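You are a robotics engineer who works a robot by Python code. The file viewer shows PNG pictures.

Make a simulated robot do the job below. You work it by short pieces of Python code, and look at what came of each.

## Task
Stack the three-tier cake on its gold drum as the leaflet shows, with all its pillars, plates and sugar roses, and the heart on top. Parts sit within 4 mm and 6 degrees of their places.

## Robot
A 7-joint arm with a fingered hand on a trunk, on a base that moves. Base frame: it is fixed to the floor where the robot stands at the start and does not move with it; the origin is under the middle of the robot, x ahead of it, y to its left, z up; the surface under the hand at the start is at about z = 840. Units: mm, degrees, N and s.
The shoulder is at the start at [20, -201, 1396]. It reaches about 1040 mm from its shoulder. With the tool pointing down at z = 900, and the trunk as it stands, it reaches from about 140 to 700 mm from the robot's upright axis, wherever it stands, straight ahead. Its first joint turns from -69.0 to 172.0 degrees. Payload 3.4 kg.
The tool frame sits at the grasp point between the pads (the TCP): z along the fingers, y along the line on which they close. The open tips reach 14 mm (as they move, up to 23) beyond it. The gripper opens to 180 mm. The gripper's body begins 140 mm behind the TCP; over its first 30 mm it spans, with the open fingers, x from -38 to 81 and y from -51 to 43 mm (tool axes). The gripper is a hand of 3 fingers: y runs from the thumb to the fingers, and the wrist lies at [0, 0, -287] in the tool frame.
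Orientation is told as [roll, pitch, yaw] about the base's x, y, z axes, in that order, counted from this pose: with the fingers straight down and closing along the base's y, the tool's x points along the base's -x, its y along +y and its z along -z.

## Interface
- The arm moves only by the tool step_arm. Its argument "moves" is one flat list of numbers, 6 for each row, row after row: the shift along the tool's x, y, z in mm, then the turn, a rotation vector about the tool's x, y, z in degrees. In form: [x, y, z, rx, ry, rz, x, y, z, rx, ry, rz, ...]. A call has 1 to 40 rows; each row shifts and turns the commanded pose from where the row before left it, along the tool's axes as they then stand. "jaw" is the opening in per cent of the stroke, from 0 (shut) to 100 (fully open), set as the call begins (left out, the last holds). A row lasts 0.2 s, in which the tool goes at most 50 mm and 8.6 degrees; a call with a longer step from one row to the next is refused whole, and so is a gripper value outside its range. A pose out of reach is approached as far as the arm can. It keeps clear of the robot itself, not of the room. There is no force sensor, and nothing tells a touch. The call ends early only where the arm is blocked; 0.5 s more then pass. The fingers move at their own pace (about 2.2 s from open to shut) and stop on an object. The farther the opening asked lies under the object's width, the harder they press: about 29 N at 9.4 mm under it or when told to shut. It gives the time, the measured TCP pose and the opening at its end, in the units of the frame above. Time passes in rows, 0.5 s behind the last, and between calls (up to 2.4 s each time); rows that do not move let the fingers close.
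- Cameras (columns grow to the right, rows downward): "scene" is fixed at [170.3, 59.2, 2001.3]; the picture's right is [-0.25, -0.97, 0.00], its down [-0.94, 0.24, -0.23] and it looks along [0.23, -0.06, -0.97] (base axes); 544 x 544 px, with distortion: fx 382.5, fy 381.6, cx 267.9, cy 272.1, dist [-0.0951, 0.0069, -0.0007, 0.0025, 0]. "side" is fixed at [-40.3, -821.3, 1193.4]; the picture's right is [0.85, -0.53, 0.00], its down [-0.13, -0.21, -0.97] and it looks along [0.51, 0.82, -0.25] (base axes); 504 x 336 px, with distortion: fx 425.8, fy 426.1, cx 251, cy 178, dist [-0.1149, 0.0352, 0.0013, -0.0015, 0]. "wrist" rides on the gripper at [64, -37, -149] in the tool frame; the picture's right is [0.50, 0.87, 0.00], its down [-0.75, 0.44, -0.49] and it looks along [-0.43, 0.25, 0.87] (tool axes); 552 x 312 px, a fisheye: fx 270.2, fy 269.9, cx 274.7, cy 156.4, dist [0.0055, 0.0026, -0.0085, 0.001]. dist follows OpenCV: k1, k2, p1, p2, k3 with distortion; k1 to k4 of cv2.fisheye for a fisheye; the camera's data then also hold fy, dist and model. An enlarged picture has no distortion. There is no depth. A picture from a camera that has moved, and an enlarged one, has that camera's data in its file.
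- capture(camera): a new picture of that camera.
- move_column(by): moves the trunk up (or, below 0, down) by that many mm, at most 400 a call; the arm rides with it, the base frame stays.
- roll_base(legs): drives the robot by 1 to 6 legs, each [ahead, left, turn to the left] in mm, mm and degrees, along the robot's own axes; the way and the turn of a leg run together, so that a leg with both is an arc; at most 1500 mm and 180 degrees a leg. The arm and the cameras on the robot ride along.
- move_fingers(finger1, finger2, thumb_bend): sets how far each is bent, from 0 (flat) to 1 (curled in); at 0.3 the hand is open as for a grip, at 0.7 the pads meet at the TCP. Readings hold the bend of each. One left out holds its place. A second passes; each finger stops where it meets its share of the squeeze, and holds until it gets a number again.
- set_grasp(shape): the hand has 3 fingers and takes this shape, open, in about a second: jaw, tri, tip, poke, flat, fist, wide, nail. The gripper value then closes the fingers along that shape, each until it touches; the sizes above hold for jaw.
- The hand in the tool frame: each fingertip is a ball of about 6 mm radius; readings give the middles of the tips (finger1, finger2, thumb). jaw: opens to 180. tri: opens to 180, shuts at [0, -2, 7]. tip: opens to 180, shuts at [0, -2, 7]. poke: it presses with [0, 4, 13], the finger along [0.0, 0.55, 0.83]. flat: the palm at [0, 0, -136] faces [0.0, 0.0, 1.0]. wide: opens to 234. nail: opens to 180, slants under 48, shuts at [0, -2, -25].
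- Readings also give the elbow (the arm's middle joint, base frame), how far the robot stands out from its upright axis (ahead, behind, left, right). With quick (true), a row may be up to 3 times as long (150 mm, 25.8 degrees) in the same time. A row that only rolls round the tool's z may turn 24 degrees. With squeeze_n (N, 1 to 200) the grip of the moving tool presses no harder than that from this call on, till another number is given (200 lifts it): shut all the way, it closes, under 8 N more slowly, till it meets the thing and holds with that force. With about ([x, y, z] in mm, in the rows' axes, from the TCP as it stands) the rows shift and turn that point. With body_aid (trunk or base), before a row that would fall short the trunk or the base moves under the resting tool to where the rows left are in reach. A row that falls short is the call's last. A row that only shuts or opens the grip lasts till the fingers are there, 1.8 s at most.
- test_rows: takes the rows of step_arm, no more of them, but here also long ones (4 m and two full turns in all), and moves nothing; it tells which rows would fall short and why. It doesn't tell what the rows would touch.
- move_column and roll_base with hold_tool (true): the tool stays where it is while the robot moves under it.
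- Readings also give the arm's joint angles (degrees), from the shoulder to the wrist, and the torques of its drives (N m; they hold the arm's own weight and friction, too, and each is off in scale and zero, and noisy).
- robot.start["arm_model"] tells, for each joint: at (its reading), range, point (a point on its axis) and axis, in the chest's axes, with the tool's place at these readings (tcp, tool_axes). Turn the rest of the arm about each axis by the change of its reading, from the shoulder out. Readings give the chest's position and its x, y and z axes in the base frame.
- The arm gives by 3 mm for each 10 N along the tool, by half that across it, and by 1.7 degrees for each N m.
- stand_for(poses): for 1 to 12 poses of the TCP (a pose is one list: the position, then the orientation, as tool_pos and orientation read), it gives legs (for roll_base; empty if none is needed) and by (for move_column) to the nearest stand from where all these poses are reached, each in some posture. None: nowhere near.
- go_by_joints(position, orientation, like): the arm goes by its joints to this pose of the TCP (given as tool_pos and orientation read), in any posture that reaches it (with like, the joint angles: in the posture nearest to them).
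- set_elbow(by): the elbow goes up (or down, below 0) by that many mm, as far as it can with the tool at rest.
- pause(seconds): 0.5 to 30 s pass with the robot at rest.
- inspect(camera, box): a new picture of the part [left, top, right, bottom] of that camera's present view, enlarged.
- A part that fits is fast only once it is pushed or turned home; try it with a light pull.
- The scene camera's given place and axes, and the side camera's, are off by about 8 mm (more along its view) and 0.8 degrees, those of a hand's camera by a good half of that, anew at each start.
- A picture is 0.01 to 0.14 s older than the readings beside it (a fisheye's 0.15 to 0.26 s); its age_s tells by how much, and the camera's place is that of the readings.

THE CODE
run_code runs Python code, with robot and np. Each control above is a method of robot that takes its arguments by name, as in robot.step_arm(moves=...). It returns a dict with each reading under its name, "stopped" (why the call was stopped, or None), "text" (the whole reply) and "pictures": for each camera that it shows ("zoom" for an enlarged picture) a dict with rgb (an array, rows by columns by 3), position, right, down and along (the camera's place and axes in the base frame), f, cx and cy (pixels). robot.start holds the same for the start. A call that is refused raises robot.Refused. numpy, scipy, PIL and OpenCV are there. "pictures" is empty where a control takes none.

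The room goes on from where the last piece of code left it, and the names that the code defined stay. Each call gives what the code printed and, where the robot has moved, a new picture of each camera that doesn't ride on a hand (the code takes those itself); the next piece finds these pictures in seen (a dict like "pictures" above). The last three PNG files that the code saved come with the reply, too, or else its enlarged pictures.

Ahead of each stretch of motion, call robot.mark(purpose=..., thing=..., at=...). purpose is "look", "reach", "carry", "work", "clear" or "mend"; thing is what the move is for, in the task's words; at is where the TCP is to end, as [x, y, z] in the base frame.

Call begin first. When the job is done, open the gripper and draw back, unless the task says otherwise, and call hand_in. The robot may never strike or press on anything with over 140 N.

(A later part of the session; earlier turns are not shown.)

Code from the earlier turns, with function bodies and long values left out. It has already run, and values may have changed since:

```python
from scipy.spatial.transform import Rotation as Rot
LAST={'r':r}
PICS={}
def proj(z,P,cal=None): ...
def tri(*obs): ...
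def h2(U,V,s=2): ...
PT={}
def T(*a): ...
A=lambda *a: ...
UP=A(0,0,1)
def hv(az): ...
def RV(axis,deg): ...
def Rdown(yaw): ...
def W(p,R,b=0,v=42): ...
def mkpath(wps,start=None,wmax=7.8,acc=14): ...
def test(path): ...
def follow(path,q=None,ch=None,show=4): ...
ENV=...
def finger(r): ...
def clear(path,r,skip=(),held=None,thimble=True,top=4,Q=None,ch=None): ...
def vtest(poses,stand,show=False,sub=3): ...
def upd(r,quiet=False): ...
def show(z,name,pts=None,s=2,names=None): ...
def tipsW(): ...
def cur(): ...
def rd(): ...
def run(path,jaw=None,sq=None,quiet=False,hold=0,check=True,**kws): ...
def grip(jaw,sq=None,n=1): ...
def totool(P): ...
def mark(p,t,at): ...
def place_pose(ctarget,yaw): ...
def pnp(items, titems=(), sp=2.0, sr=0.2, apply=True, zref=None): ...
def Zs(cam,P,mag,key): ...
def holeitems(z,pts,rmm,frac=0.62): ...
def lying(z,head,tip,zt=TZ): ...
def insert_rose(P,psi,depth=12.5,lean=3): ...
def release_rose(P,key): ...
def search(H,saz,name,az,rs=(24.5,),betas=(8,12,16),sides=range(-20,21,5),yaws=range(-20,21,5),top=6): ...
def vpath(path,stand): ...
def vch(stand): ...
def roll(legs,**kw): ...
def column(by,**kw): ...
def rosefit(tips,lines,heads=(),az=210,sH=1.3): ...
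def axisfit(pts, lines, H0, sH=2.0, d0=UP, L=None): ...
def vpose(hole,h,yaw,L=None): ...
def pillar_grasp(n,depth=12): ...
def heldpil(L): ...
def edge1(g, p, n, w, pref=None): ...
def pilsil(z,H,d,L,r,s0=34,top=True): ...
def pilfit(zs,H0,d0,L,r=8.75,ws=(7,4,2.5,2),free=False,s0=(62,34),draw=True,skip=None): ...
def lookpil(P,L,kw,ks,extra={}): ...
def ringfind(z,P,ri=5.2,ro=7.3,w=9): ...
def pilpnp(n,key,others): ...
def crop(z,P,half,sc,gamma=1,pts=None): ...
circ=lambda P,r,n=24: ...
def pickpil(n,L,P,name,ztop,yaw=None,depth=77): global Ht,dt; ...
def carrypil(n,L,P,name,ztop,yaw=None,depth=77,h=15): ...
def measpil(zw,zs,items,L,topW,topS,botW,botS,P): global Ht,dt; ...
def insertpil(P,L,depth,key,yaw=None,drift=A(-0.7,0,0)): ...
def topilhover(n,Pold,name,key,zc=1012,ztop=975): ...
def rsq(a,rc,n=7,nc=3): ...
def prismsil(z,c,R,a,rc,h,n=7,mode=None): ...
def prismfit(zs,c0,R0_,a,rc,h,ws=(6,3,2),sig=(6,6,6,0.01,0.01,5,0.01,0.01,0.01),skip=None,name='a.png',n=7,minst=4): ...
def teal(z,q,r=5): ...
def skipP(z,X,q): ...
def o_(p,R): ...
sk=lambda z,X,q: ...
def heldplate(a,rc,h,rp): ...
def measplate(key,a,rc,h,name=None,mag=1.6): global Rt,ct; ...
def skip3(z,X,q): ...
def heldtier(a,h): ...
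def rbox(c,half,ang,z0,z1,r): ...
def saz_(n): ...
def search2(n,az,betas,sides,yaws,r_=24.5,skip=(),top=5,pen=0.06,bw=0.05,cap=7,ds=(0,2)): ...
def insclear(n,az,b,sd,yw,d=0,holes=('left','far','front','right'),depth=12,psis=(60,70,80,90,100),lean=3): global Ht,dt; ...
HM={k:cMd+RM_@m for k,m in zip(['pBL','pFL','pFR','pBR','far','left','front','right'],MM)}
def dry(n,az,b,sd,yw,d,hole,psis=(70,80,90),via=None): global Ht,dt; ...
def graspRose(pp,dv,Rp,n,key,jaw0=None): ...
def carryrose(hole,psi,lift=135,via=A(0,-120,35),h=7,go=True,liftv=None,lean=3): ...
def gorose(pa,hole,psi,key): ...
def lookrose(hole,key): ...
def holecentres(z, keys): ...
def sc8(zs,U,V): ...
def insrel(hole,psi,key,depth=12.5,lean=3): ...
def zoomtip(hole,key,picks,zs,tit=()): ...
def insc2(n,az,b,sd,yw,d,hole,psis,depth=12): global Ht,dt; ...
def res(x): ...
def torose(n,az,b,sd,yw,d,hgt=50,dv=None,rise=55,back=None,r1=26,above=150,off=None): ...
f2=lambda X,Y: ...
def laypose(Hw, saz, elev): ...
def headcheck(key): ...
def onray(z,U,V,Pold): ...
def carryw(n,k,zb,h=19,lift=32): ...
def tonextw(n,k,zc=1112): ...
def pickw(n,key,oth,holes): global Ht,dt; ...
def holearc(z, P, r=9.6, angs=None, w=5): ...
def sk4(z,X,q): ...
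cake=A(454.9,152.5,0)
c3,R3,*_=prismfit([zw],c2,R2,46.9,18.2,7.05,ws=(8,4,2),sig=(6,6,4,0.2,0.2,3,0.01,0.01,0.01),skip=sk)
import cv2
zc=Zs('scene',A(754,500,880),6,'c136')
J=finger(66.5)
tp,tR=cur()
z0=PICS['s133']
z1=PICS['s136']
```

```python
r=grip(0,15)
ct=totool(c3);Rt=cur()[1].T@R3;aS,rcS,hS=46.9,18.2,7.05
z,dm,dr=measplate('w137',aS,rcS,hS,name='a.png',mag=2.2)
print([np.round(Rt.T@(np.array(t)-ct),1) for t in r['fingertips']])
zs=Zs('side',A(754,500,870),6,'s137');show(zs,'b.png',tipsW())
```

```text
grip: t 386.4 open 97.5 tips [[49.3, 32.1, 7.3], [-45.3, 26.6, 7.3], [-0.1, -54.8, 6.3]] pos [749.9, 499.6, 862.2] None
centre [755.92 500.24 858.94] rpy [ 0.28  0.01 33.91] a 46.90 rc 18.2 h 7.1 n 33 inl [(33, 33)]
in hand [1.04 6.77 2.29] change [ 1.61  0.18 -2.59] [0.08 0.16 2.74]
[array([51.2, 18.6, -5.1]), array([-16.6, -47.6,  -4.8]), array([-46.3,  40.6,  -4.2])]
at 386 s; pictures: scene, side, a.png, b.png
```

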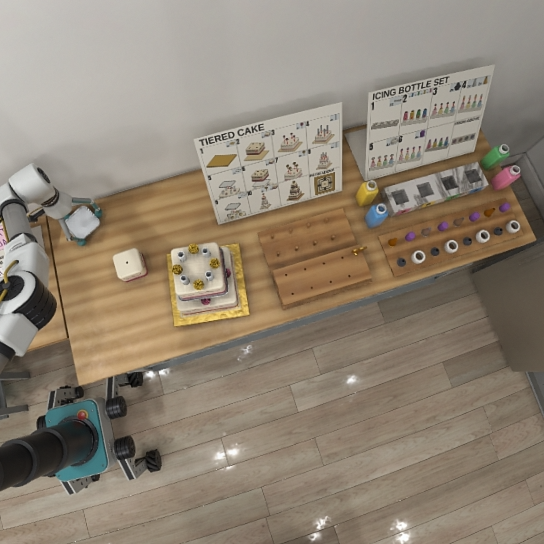

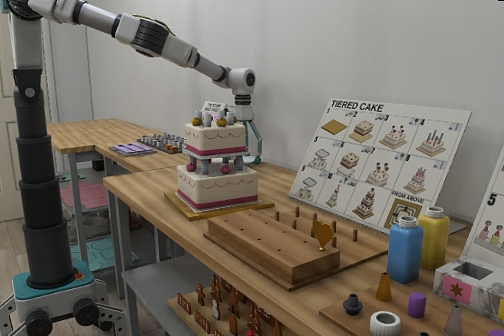

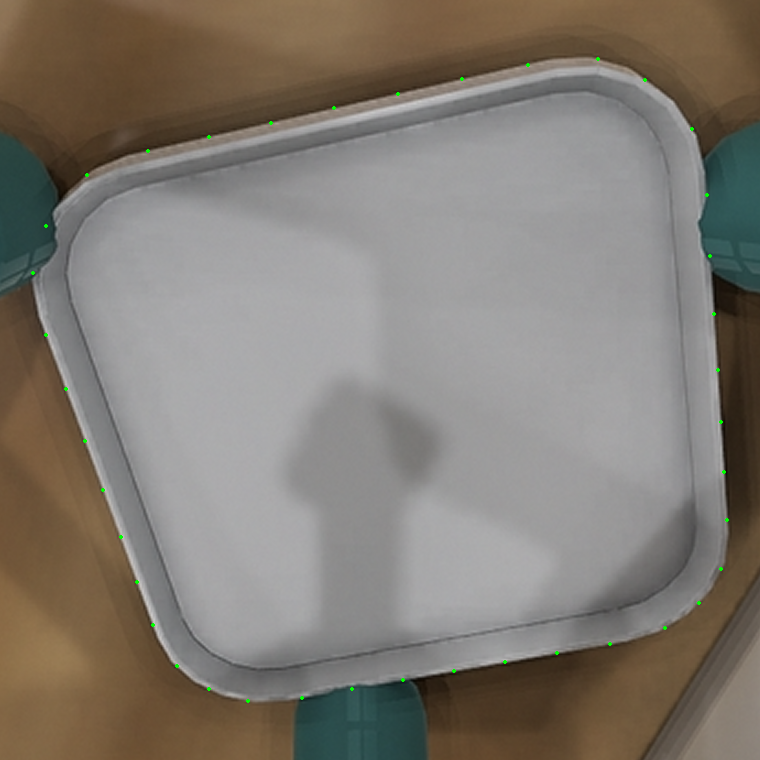

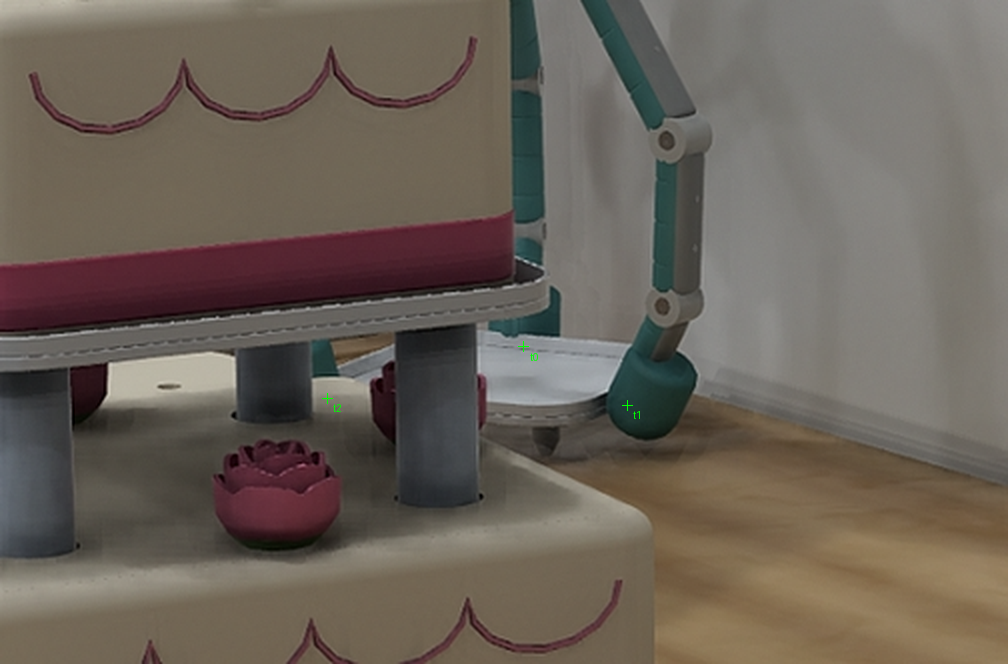

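```python
ENV.pop('plate2',None)
stB=A(-27,390,0)
x0,y0,h0=LAST['r']['robot x, y, heading']
cT=A(454.9,152.4,1088.1)
pc,Rc_=place_pose(cT+A(0,0,50),-5.9)
Rh=RV(UP,h0);prel=A(x0,y0,0)+Rh@(pc-stB);Rrel=Rh@Rc_
tp,tR=cur()
pa=mkpath([W(tp+A(0,0,25),tR,10,14),W(tp+A(-45,0,190),tR,70,38),W(prel,Rrel,0,38)])
Q=np.array(follow(pa,show=4));print(len(pa),clear(pa[1:],57,held=heldplate(aS,rcS,hS,44),thimble=True,Q=Q[1:],top=5),test(pa))
print(vtest([(pc,Rc_),(pc-UP*50,Rc_),(A(568,368,1100),Rdown(-130)),(A(568,368,880),Rdown(-130)),(A(568,368,1160),Rdown(-130)),(cake+A(0,0,1160),Rdown(-141)),(cake+A(0,0,1125),Rdown(-141))],(*stB[:2],0,0)))
print(vtest([(cake+A(0,0,1200),Rdown(-90)),(A(422,-308,1100),Rdown(-90)),(A(422,-308,905),Rdown(-90)),(A(422,-308,1230),Rdown(-90)),(cake+A(0,0,1240),Rdown(-90))],(*stB[:2],0,0)))
```

```text
0 [749. 500. 861.] [ 65.  33. -87.  50.  80. -69.  27.] elb [ 407.  487. 1284.] 
4 [731. 500. 951.] [ 70.  43. -85.  70.  80. -77.  36.] elb [ 382.  426. 1327.] 
8 [ 670.  531. 1070.] [ 77.  55. -83.  96.  83. -87.  59.] elb [ 339.  370. 1377.] 
12 [ 573.  617. 1127.] [ 82.  59. -82. 121.  87. -93. 104.] elb [ 319.  352. 1399.] 
14 [ 550.  638. 1140.] [ 84.  59. -82. 126.  89. -94. 115.] elb [ 320.  352. 1407.] 
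15 [(10.6, 'table', 'held', 0), (16.1, 'wall', 'wrist', 0), (35.7, 'card', 'held', 9), (112.0, 'top', 'thimble2', 2), (249.4, 'drum', 'held', 0)] every row is in reach
('every row is in reach', array([ 90.,  60., -92., 125.,  89., -88., 116.]), array([78., 41., 50., 18., 71., 20., 55.]))
('every row is in reach', array([100.,  59., -84., 123., 102., -99.,  65.]), array([ 70.,  56.,  53.,  20.,  62.,  12., 107.]))
at 386 s; pictures: scene, side
```

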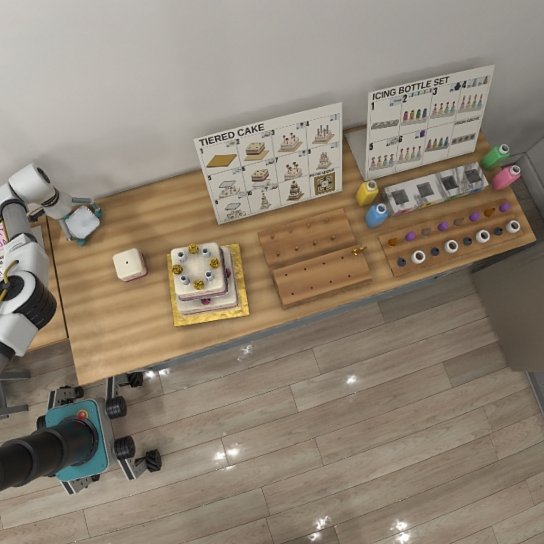

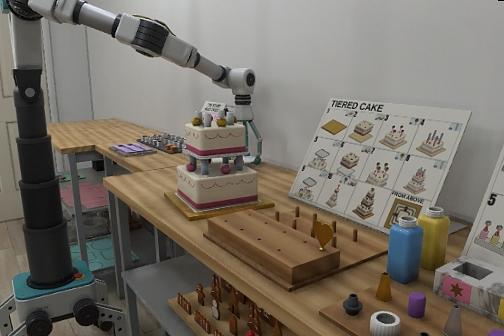

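```python
mark('carry','small plate',place_pose(cT,-5.9)[0])
r=run(pa,hold=1)
z,dm,dr=measplate('w138',aS,rcS,hS,name='a.png',mag=2.2)
if r and dm<2 and dr<2:
    x0,y0,h0=LAST['r']['robot x, y, heading']
    d1=RV(UP,-h0)@A(-32-x0,-20,0);d2=RV(UP,-h0)@A(0,390-(y0-20),0)
    r=roll([[float(d1[0]),float(d1[1]),0],[float(d2[0]),float(d2[1]),0]]);print(r['stopped'])
    robot.pause(seconds=0.5)
    z,dm,dr=measplate('w139',aS,rcS,hS,name='a.png',mag=2.2)
```

```text
t 390.1 stopped None pos [548.5, 635.8, 1142.6] ori [0.5, 0.0, -137.6] open 98.6 q [ 83.  59. -81. 127.  88. -95. 116.] elb [ 318.  351. 1405.]
  read-plan [-1.33 -2.26  2.22] rot [-0.13 -0.4   0.35] tips [[52.5, 28.0, 8.0], [-45.0, 26.0, 7.2], [-0.2, -56.7, 6.6]]
centre [ 552.73  632.62 1140.49] rpy [ 2.69  0.19 -6.59] a 46.90 rc 18.2 h 7.0 n 33 inl [(28, 33)]
in hand [1.73 5.84 1.97] change [ 0.68 -0.93 -0.32] [2.21 1.67 1.31]
at 390 s; pictures: scene, side, a.png
```

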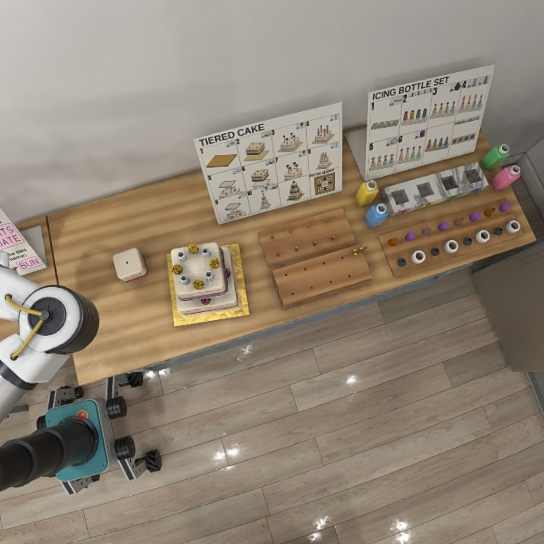

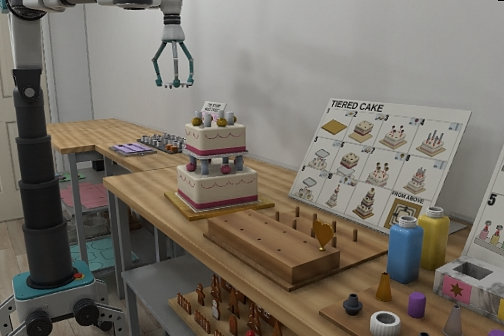

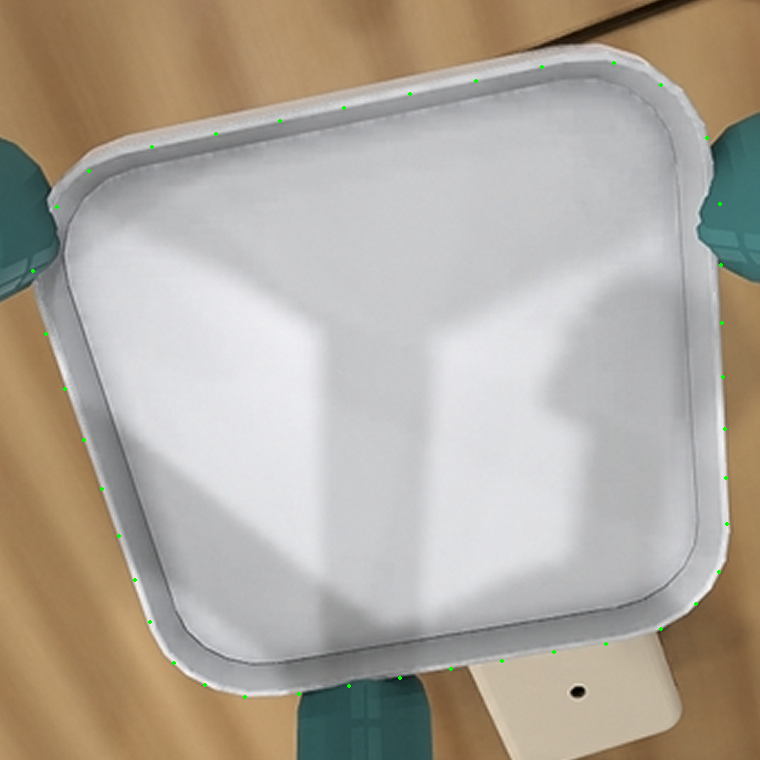

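```python
robot.pause(seconds=0.5)
tp,tR=cur();zw=Zs('wrist',tp+tR@ct,2.2,'w139');zs=Zs('side',tp+tR@ct,6,'s139')
c5,R5,*_=prismfit([zw,zs],tp+tR@ct+A(0,1.5,2.5),tR@Rt,aS,rcS,hS,ws=(4,3,2),sig=(4,4,4,3,3,3,0.01,0.01,0.01),skip=sk,minst=2.5)
print([np.round(R5.T@(v-c5),1) for v in tipsW().values()],totool(c5))
show(zs,'b.png',tipsW())
```

```text
centre [ 552.88  632.69 1140.79] rpy [ 2.85  0.65 -6.61] a 46.89 rc 18.2 h 7.0 n 48 inl [(27, 34), (5, 14)]
[array([50. , 23.3, -6.8]), array([-15.5, -48.8,  -3.1]), array([-48.5,  39.1,  -7.9])] [1.9  5.89 1.67]
at 391 s; pictures: scene, side, a.png, b.png
```

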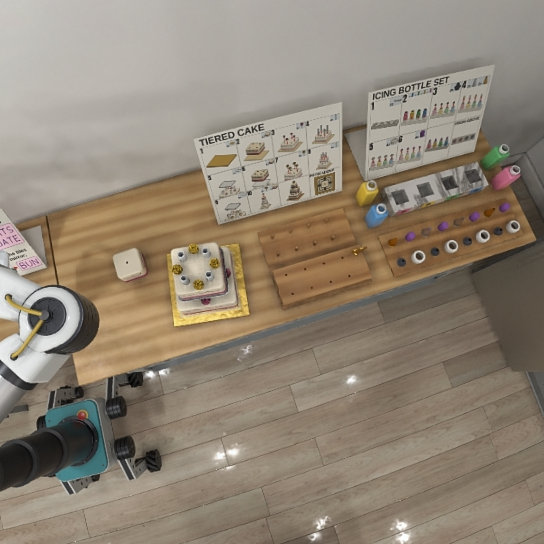

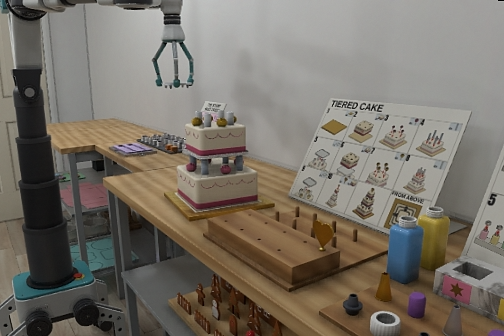

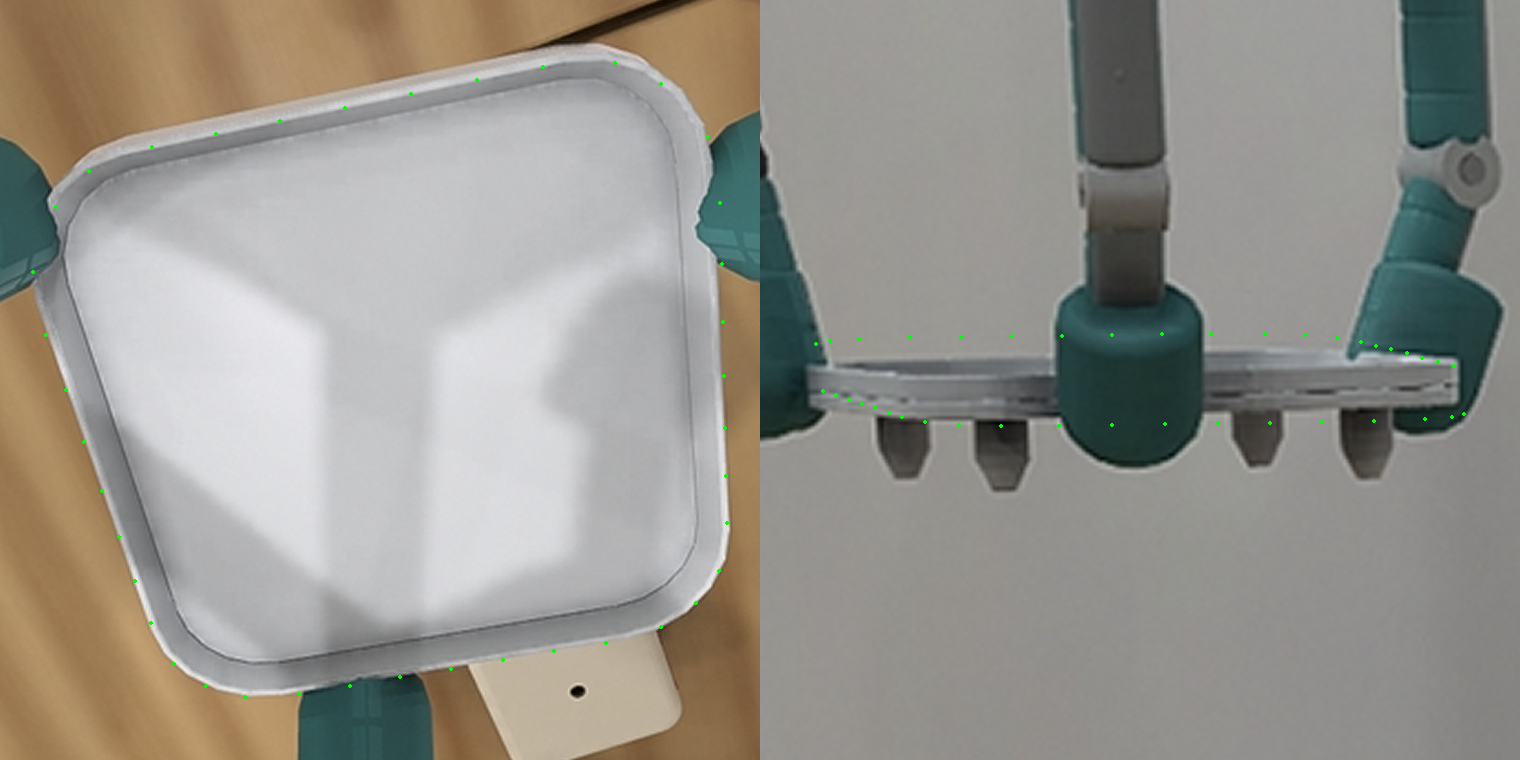

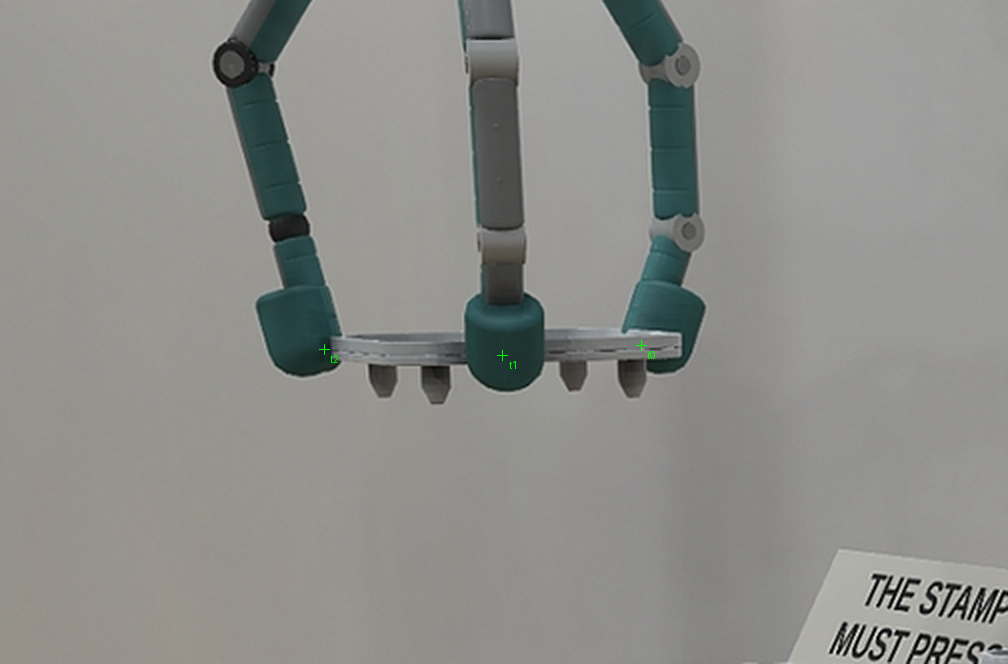

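```python
def chroma(z):
    g=z['rgb'].astype(float);c=np.clip((g[...,0]-g[...,2])*2.5+60,0,255);z2=dict(z);z2['rgb0']=z['rgb'];z2['rgb']=np.dstack([c,c,c]).astype(np.uint8);return z2
def skc(z,X,q):
    return teal({'rgb':z.get('rgb0',z['rgb'])},q,3)
c5,R5,*_=prismfit([chroma(zw),zs],tp+tR@ct+A(0,1.5,0),RV(UP,-6.6),aS,rcS,hS,ws=(8,4,2),sig=(4,4,4,1,1,3,0.01,0.01,0.01),skip=skc,minst=2.5)
print([np.round(R5.T@(v-c5),1) for v in tipsW().values()],totool(c5),np.degrees(Rot.from_matrix(tR.T@R5@(cur()[1].T@RV(UP,0)).T).magnitude()))
```

```text
centre [ 552.76  634.63 1139.95] rpy [-0.44 -0.31 -6.13] a 46.91 rc 18.2 h 7.1 n 54 inl [(34, 34), (19, 20)]
[array([50.4, 21.3, -5.4]), array([-15.7, -50.3,  -4.8]), array([-47.9,  38. ,  -4. ])] [3.11 4.37 2.5 ] 6.151837762242127
at 391 s; pictures: a.png
```

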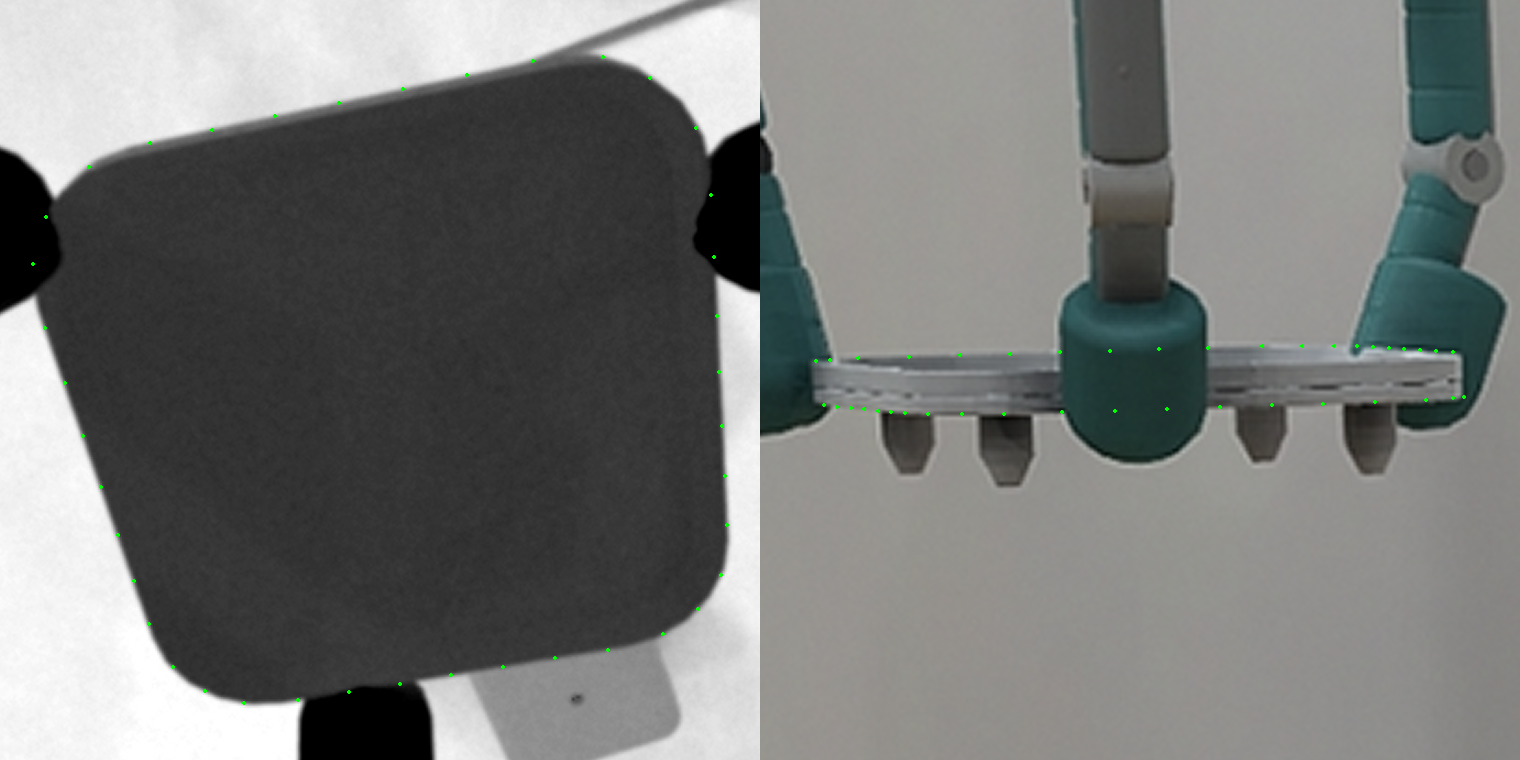

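```python
ct,Rt=totool(c5),cur()[1].T@R5
x0,y0,h0=LAST['r']['robot x, y, heading']
d1=RV(UP,-h0)@A(-31-x0,-20,0);d2=RV(UP,-h0)@A(0,390-(y0-20),0)
mark('carry','small plate',place_pose(cT,-5.9)[0])
r=roll([[float(d1[0]),float(d1[1]),0],[float(d2[0]),float(d2[1]),0]]);print(r['stopped'])
upd(robot.pause(seconds=0.5),True)
tp,tR=cur();zw=Zs('wrist',tp+tR@ct+A(0,0,-30),1.5,'w140');zs=Zs('side',A(455,153,1095),6,'s140');zc=Zs('scene',A(455,153,1090),6,'c140')
tp,tR=cur();pts={k:tp+tR@(ct+Rt@(hv(45+90*i)*44-UP*19)) for i,k in enumerate(['BL','FL','FR','BR'])}
show(zw,'a.png',{k:PT[k] for k in ['dFL','dFR','hf0','hb0','hf1','hb1']});show(zs,'b.png',pts);show(zc,'c.png',pts)
```

```text
t 395.3 stopped None pos [447.0, 154.7, 1142.6] ori [0.5, 0.0, -137.5] open 98.9 q [ 83.  59. -81. 127.  88. -95. 116.] elb [ 219. -129. 1406.]
base [-31.5, 379.8, 0.4]
None
at 396 s; pictures: scene, side, a.png, b.png, c.png
```

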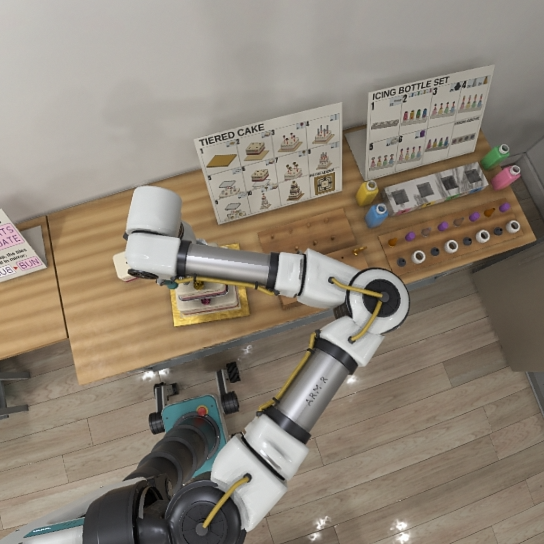

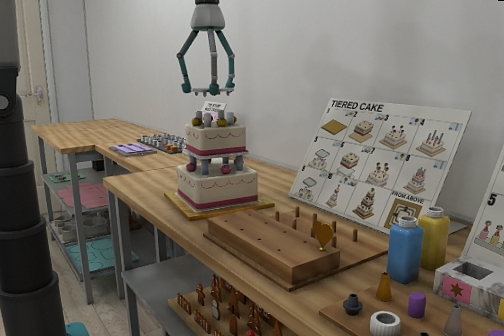

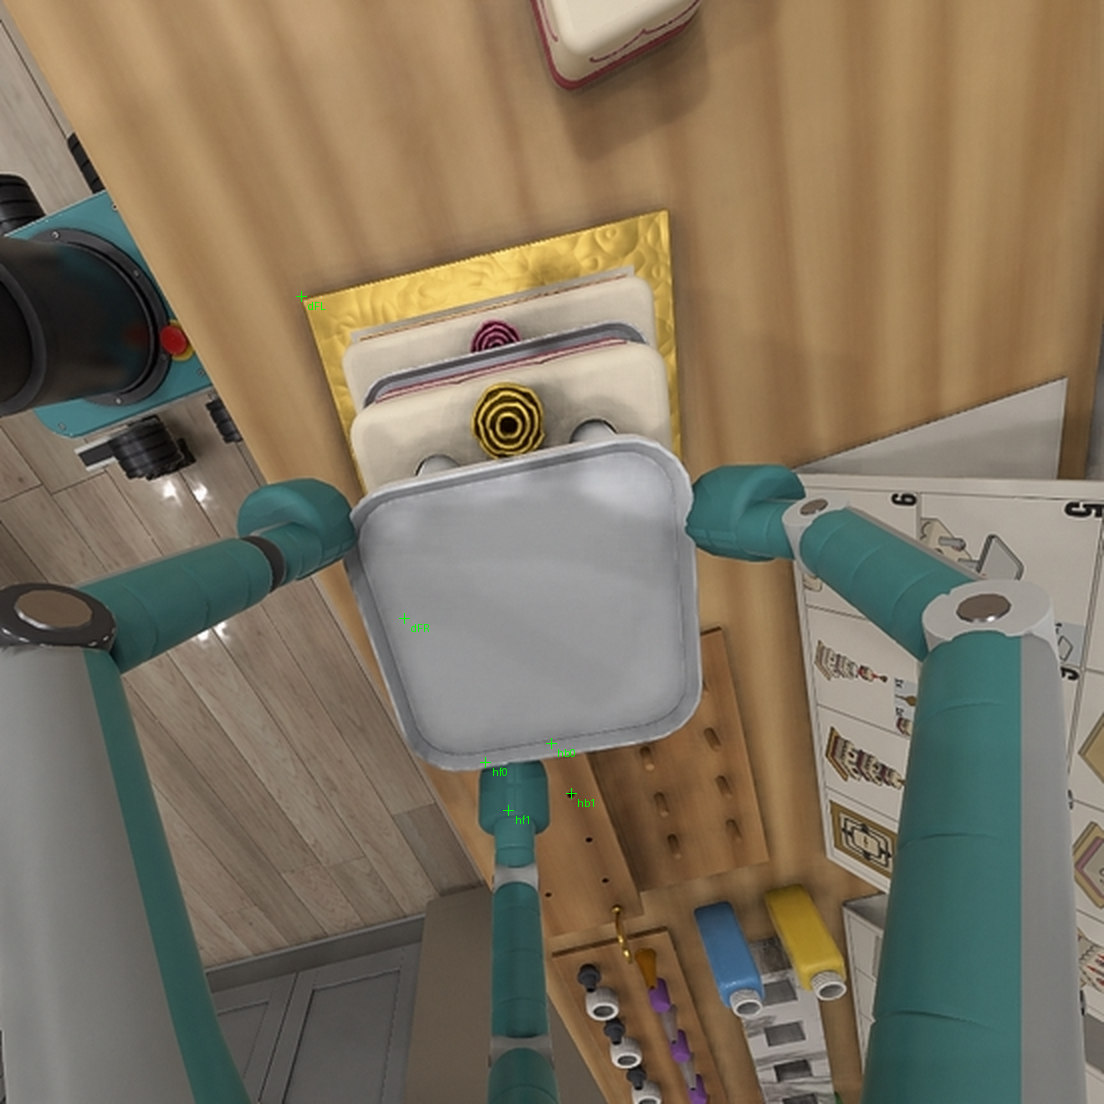

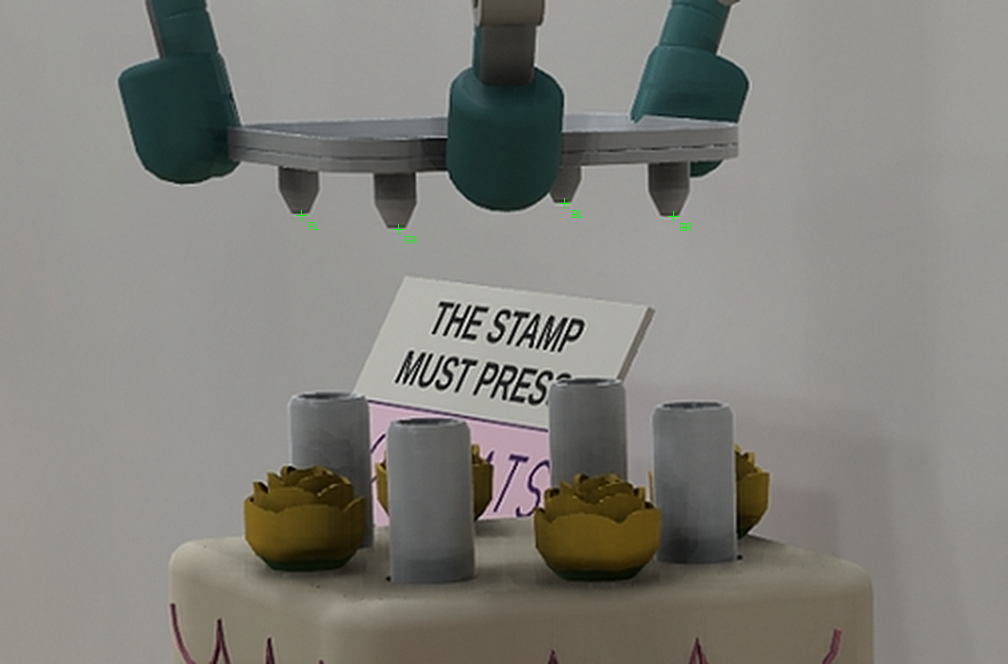

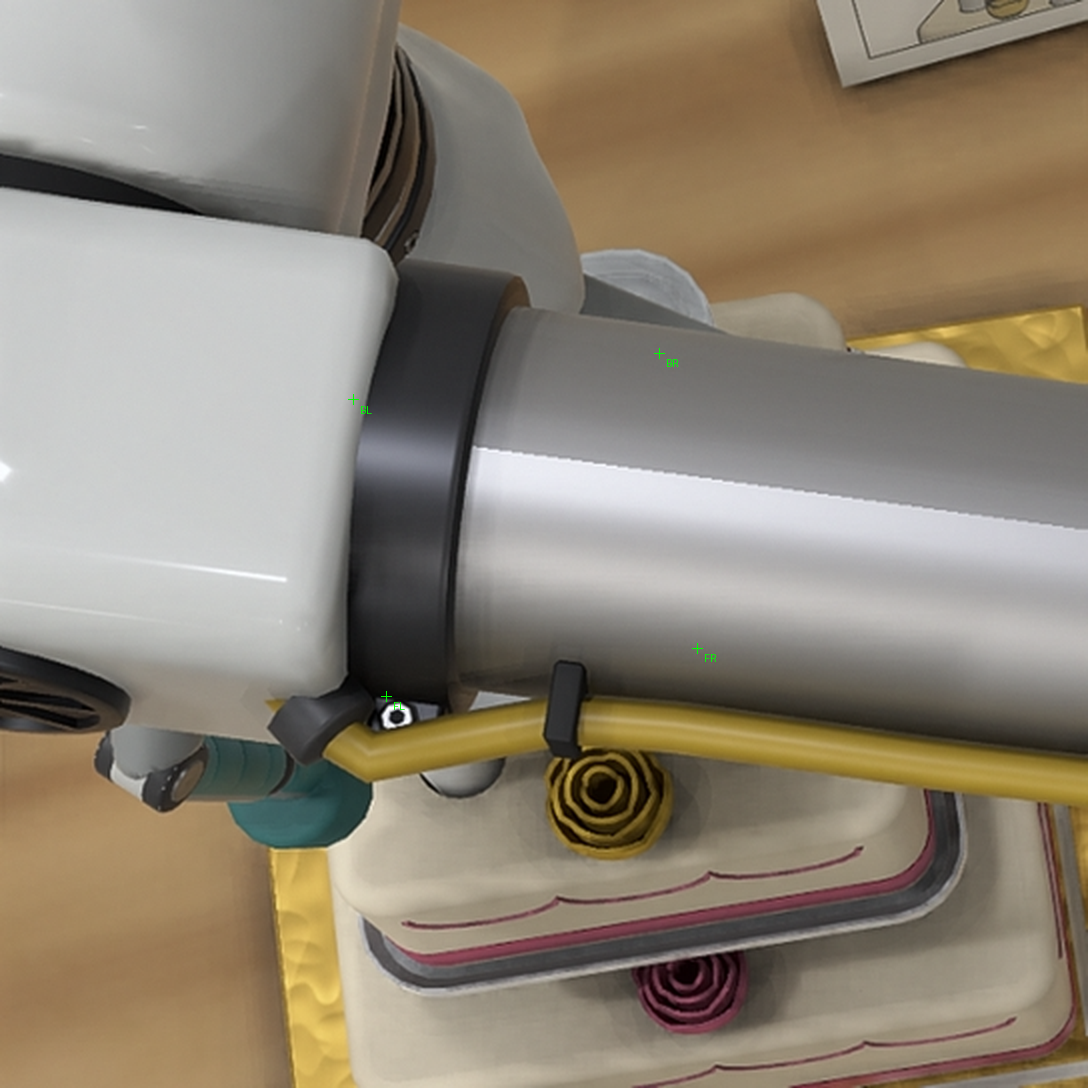

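```python
PTOP={}
zc0=PICS['c132'];zs0=PICS['s132']
for k,sp in zip(['pBL','pFL','pFR','pBR'],[(587,215),(326,230),(428,257),(692,239)]):
    u,v,s=ringfind(zc0,HM[k]+A(0,-0.8,33));P_,e=tri((zc0,u,v),(zs0,*h2(*sp)));PTOP[k]=P_;print(k,P_,np.round(e,1),round(s,1),P_-HM[k])
cTop=np.mean(list(PTOP.values()),0);print(cTop)
def yawof(D):
    c=np.mean([D[k] for k in ['pBL','pFL','pFR','pBR']],0);return np.mean([(np.degrees(np.arctan2(*(D[k]-c)[1::-1]))-(45+90*i)+180)%360-180 for i,k in enumerate(['pBL','pFL','pFR','pBR'])])
print(yawof(PTOP))
PT['dBL']=2*A(454.75,153.37,852.4)-PT['dFR']
items=[(zw,PT['dFL'],*h2(302,297)),(zw,PT['dBL'],*h2(667,210))]+holeitems(zw,[PT[k] for k in ['hb1','hb2','hb3','hf3']],3.5)+[(zw,HM['left']+A(0,-0.8,19),*h2(508,425))]
pnp(items,sp=3)
tp,tR=cur();zw2=Zs('wrist',tp+tR@ct,2.2,'w141');zs2=Zs('side',tp+tR@ct,6,'s141')
c5,R5,*_=prismfit([chroma(zw2),zs2],tp+tR@ct,tR@Rt,aS,rcS,hS,ws=(5,3,2),sig=(4,4,4,1,1,3,0.01,0.01,0.01),skip=skc,minst=2.5)
print(totool(c5),ct)
for i,q in enumerate([(562,202),(299,212),(396,227),(671,215)]): print((proj(zs,c5+R5@(hv(45+90*i)*44-UP*19))+.5)*2-.5-q)
```

```text
pBL [ 488.6   180.13 1081.04] [0.6 0.6] 4.4 [-0.39 -0.84 32.94]
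pFL [ 427.56  186.31 1081.1 ] [0.1 0.1] 11.8 [ 0.48 -0.93 33.  ]
pFR [ 421.64  124.2  1080.75] [0.1 0.1] 10.6 [ 0.83 -1.13 32.65]
pBR [ 478.3   114.91 1081.35] [1.5 1.5] 1.5 [-4.42 -4.15 33.25]
[ 454.03  151.39 1081.06]
-7.363600371365692
pnp fix [ 1.12  1.8  -0.18 -0.07  0.02  0.04] res px [1.2 0.6 0.2 0.2 0.2 0.2 0.4] pose [ 446.96  156.54 1141.97]
centre [ 452.06  155.75 1140.08] rpy [-0.44 -0.15 -5.97] a 46.90 rc 18.2 h 7.0 n 55 inl [(34, 34), (21, 21)]
[3.22 4.02 1.93] [3.11 4.37 2.5 ]
[ 2.03 -0.27]
[1.77 0.85]
[ 1.63 -0.23]
[ 0.97 -0.26]
at 396 s; pictures: a.png
```

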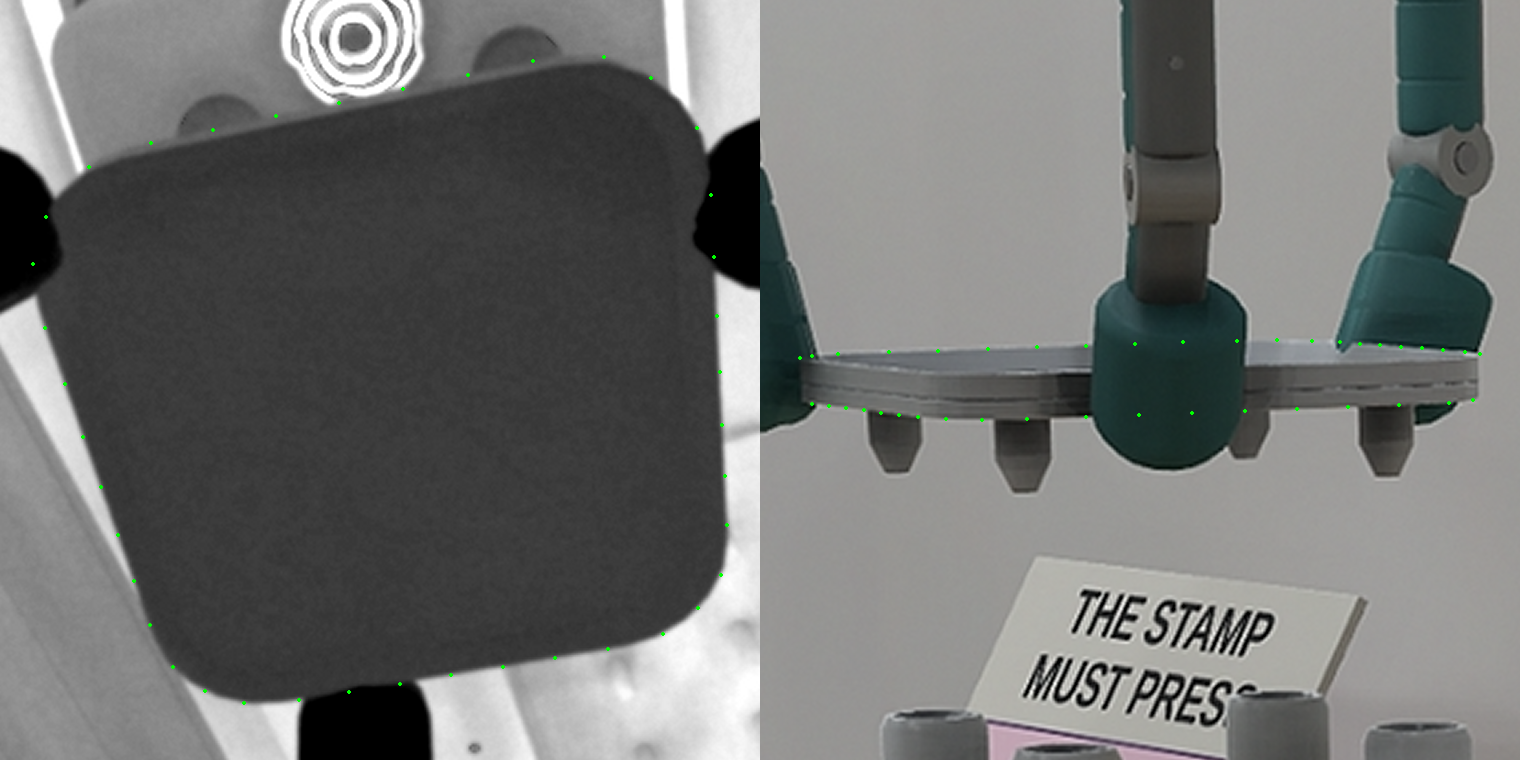

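```python
ct,Rt=totool(c5+A(-0.3,0.1,0)),cur()[1].T@R5
cT=A(454.9,152.7,1088.1)
p1,R1=place_pose(cT+UP*15,-5.85)
print(clear([(place_pose(cT,-5.85))],[59,53,56],thimble=False,top=5,skip=()),clear([(place_pose(cT,-5.85))],68,thimble=False,top=3))
r=run(mkpath([W(p1+UP*14,R1,5,12),W(p1,R1,0,7)]),hold=3,check=False)
tp,tR=cur();zw2=Zs('wrist',tp+tR@ct+A(0,40,-30),1.8,'w142');zs=Zs('side',A(455,153,1095),6,'s142')
pts={k:tp+tR@(ct+Rt@(hv(45+90*i)*44-UP*19)) for i,k in enumerate(['BL','FL','FR','BR'])}
show(zs,'b.png',pts);show(zw2,'a.png',{'dFL':PT['dFL'],'dBL':PT['dBL'],'left':HM['left']+A(0,-0.8,19)})
```

```text
[(1.7, 'wpFL', 'f2_0', 0), (8.8, 'wpBL', 'f0_0', 0), (9.2, 'yR', 'f1_0', 0), (10.2, 'wpFR', 'f1_0', 0), (11.1, 'yB', 'f0_0', 0)] [(13.1, 'wpFL', 'f2_0', 0), (14.8, 'yB', 'f0_0', 0), (15.2, 'wpBL', 'f0_0', 0)]
t 397.9 stopped None pos [449.4, 152.6, 1105.0] ori [0.1, 0.4, -137.4] open 98.9 q [ 79.  60. -83. 126.  84. -91. 114.] elb [ 217. -129. 1390.]
  read-plan [-0.7  -0.77 -0.01] rot [ 0.18 -0.18 -0.1 ] tips [[52.5, 28.0, 8.0], [-45.5, 24.9, 6.7], [-0.2, -56.7, 6.6]]
at 398 s; pictures: scene, side, b.png, a.png
```

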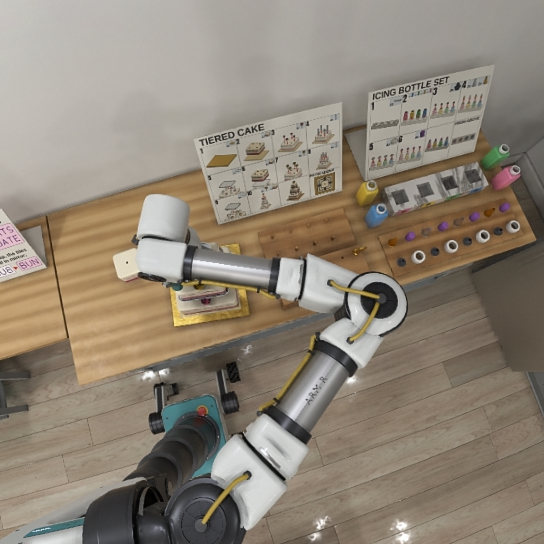

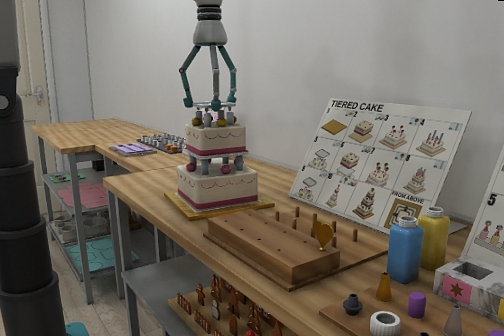

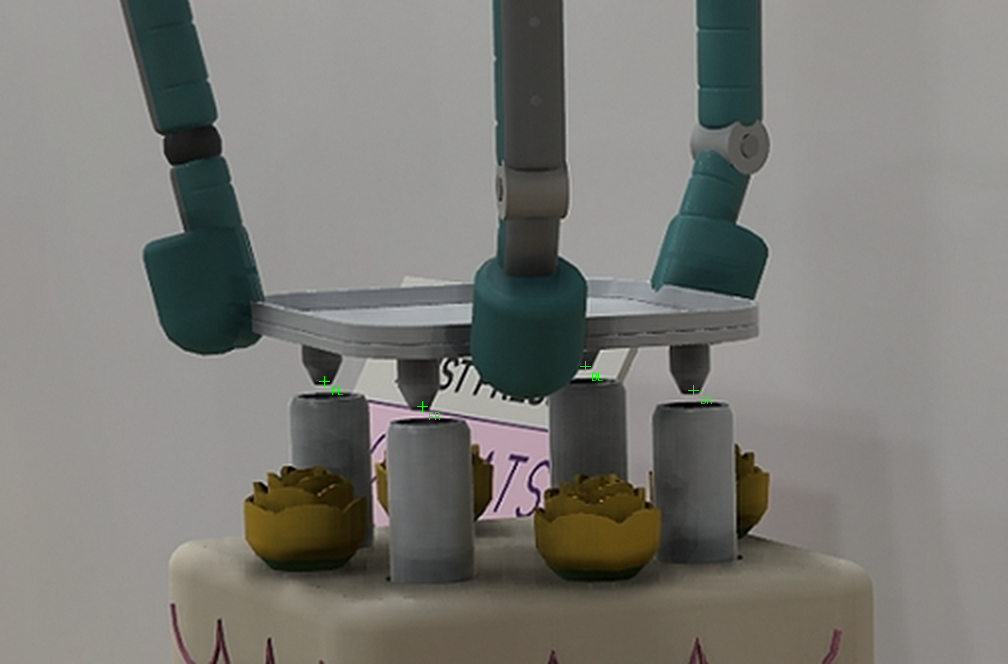

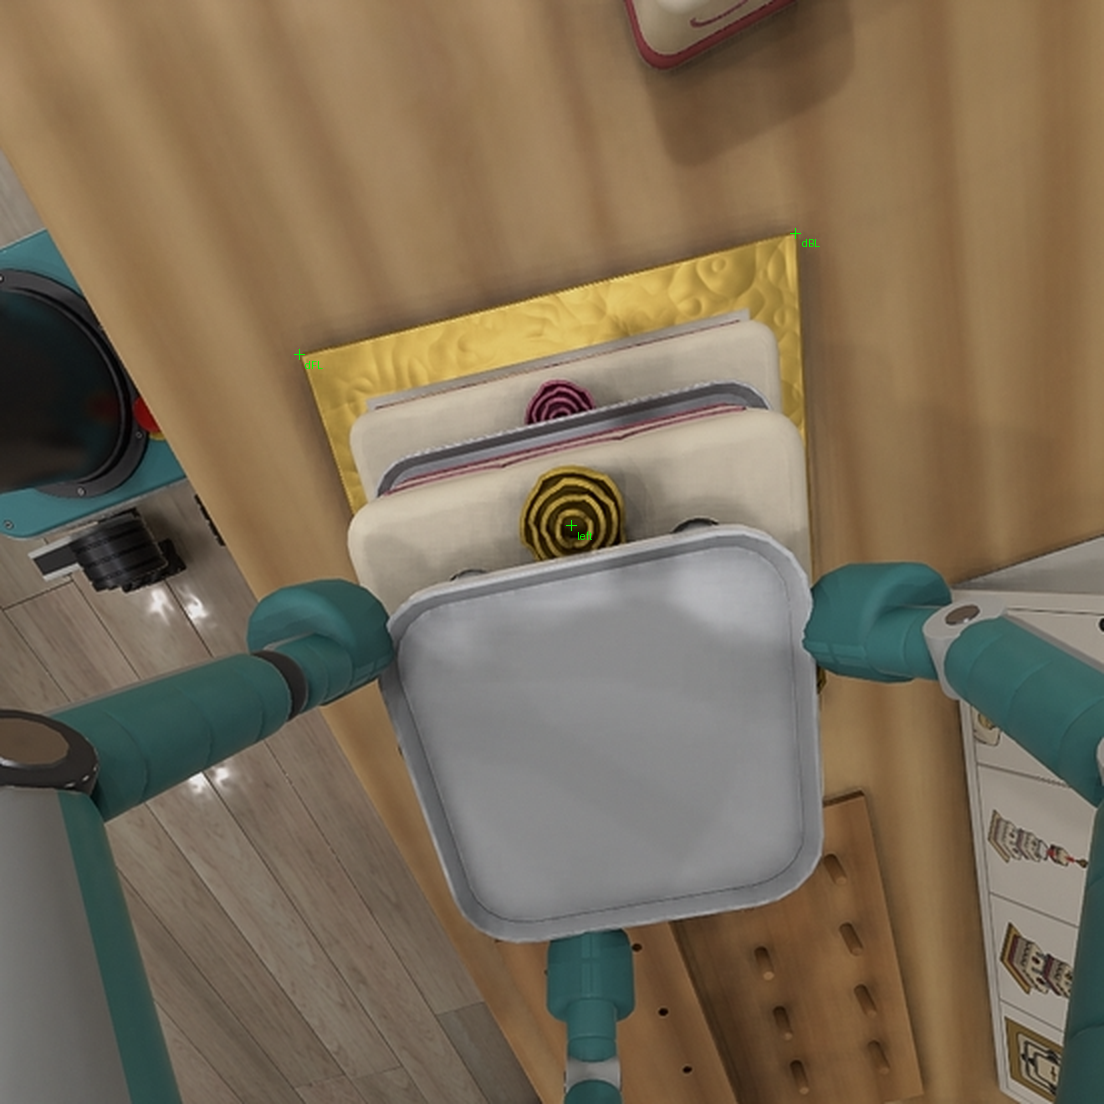

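```python
tp,tR=cur();sh=A(0.8,-0.2,0)
r=run(mkpath([W(tp+sh-UP*2,tR,0.8,2),W(tp+sh-UP*14.8,tR,0,4)]),hold=2,check=False)
zs=Zs('side',A(455,153,1095),6,'s143');show(zs,'b.png')
z,dm,dr=measplate('w143',aS,rcS,hS,mag=2.2)
```

```text
t 400.9 stopped None pos [450.7, 152.4, 1090.0] ori [-0.1, 0.3, -137.5] open 98.9 q [ 78.  59. -84. 126.  82. -90. 114.] elb [ 217. -130. 1383.]
  read-plan [ 0.17 -0.32 -0.16] rot [ 0.13  0.12 -0.13] tips [[52.5, 28.0, 8.0], [-45.5, 24.9, 6.7], [-0.2, -56.7, 6.6]]
centre [ 455.62  151.55 1088.3 ] rpy [ 0.21 -0.02 -6.04] a 46.90 rc 18.2 h 7.0 n 34 inl [(33, 34)]
in hand [3.14 3.88 1.84] change [ 0.07  0.14 -0.08] [0.05 0.01 0.05]
at 401 s; pictures: scene, side, b.png
```

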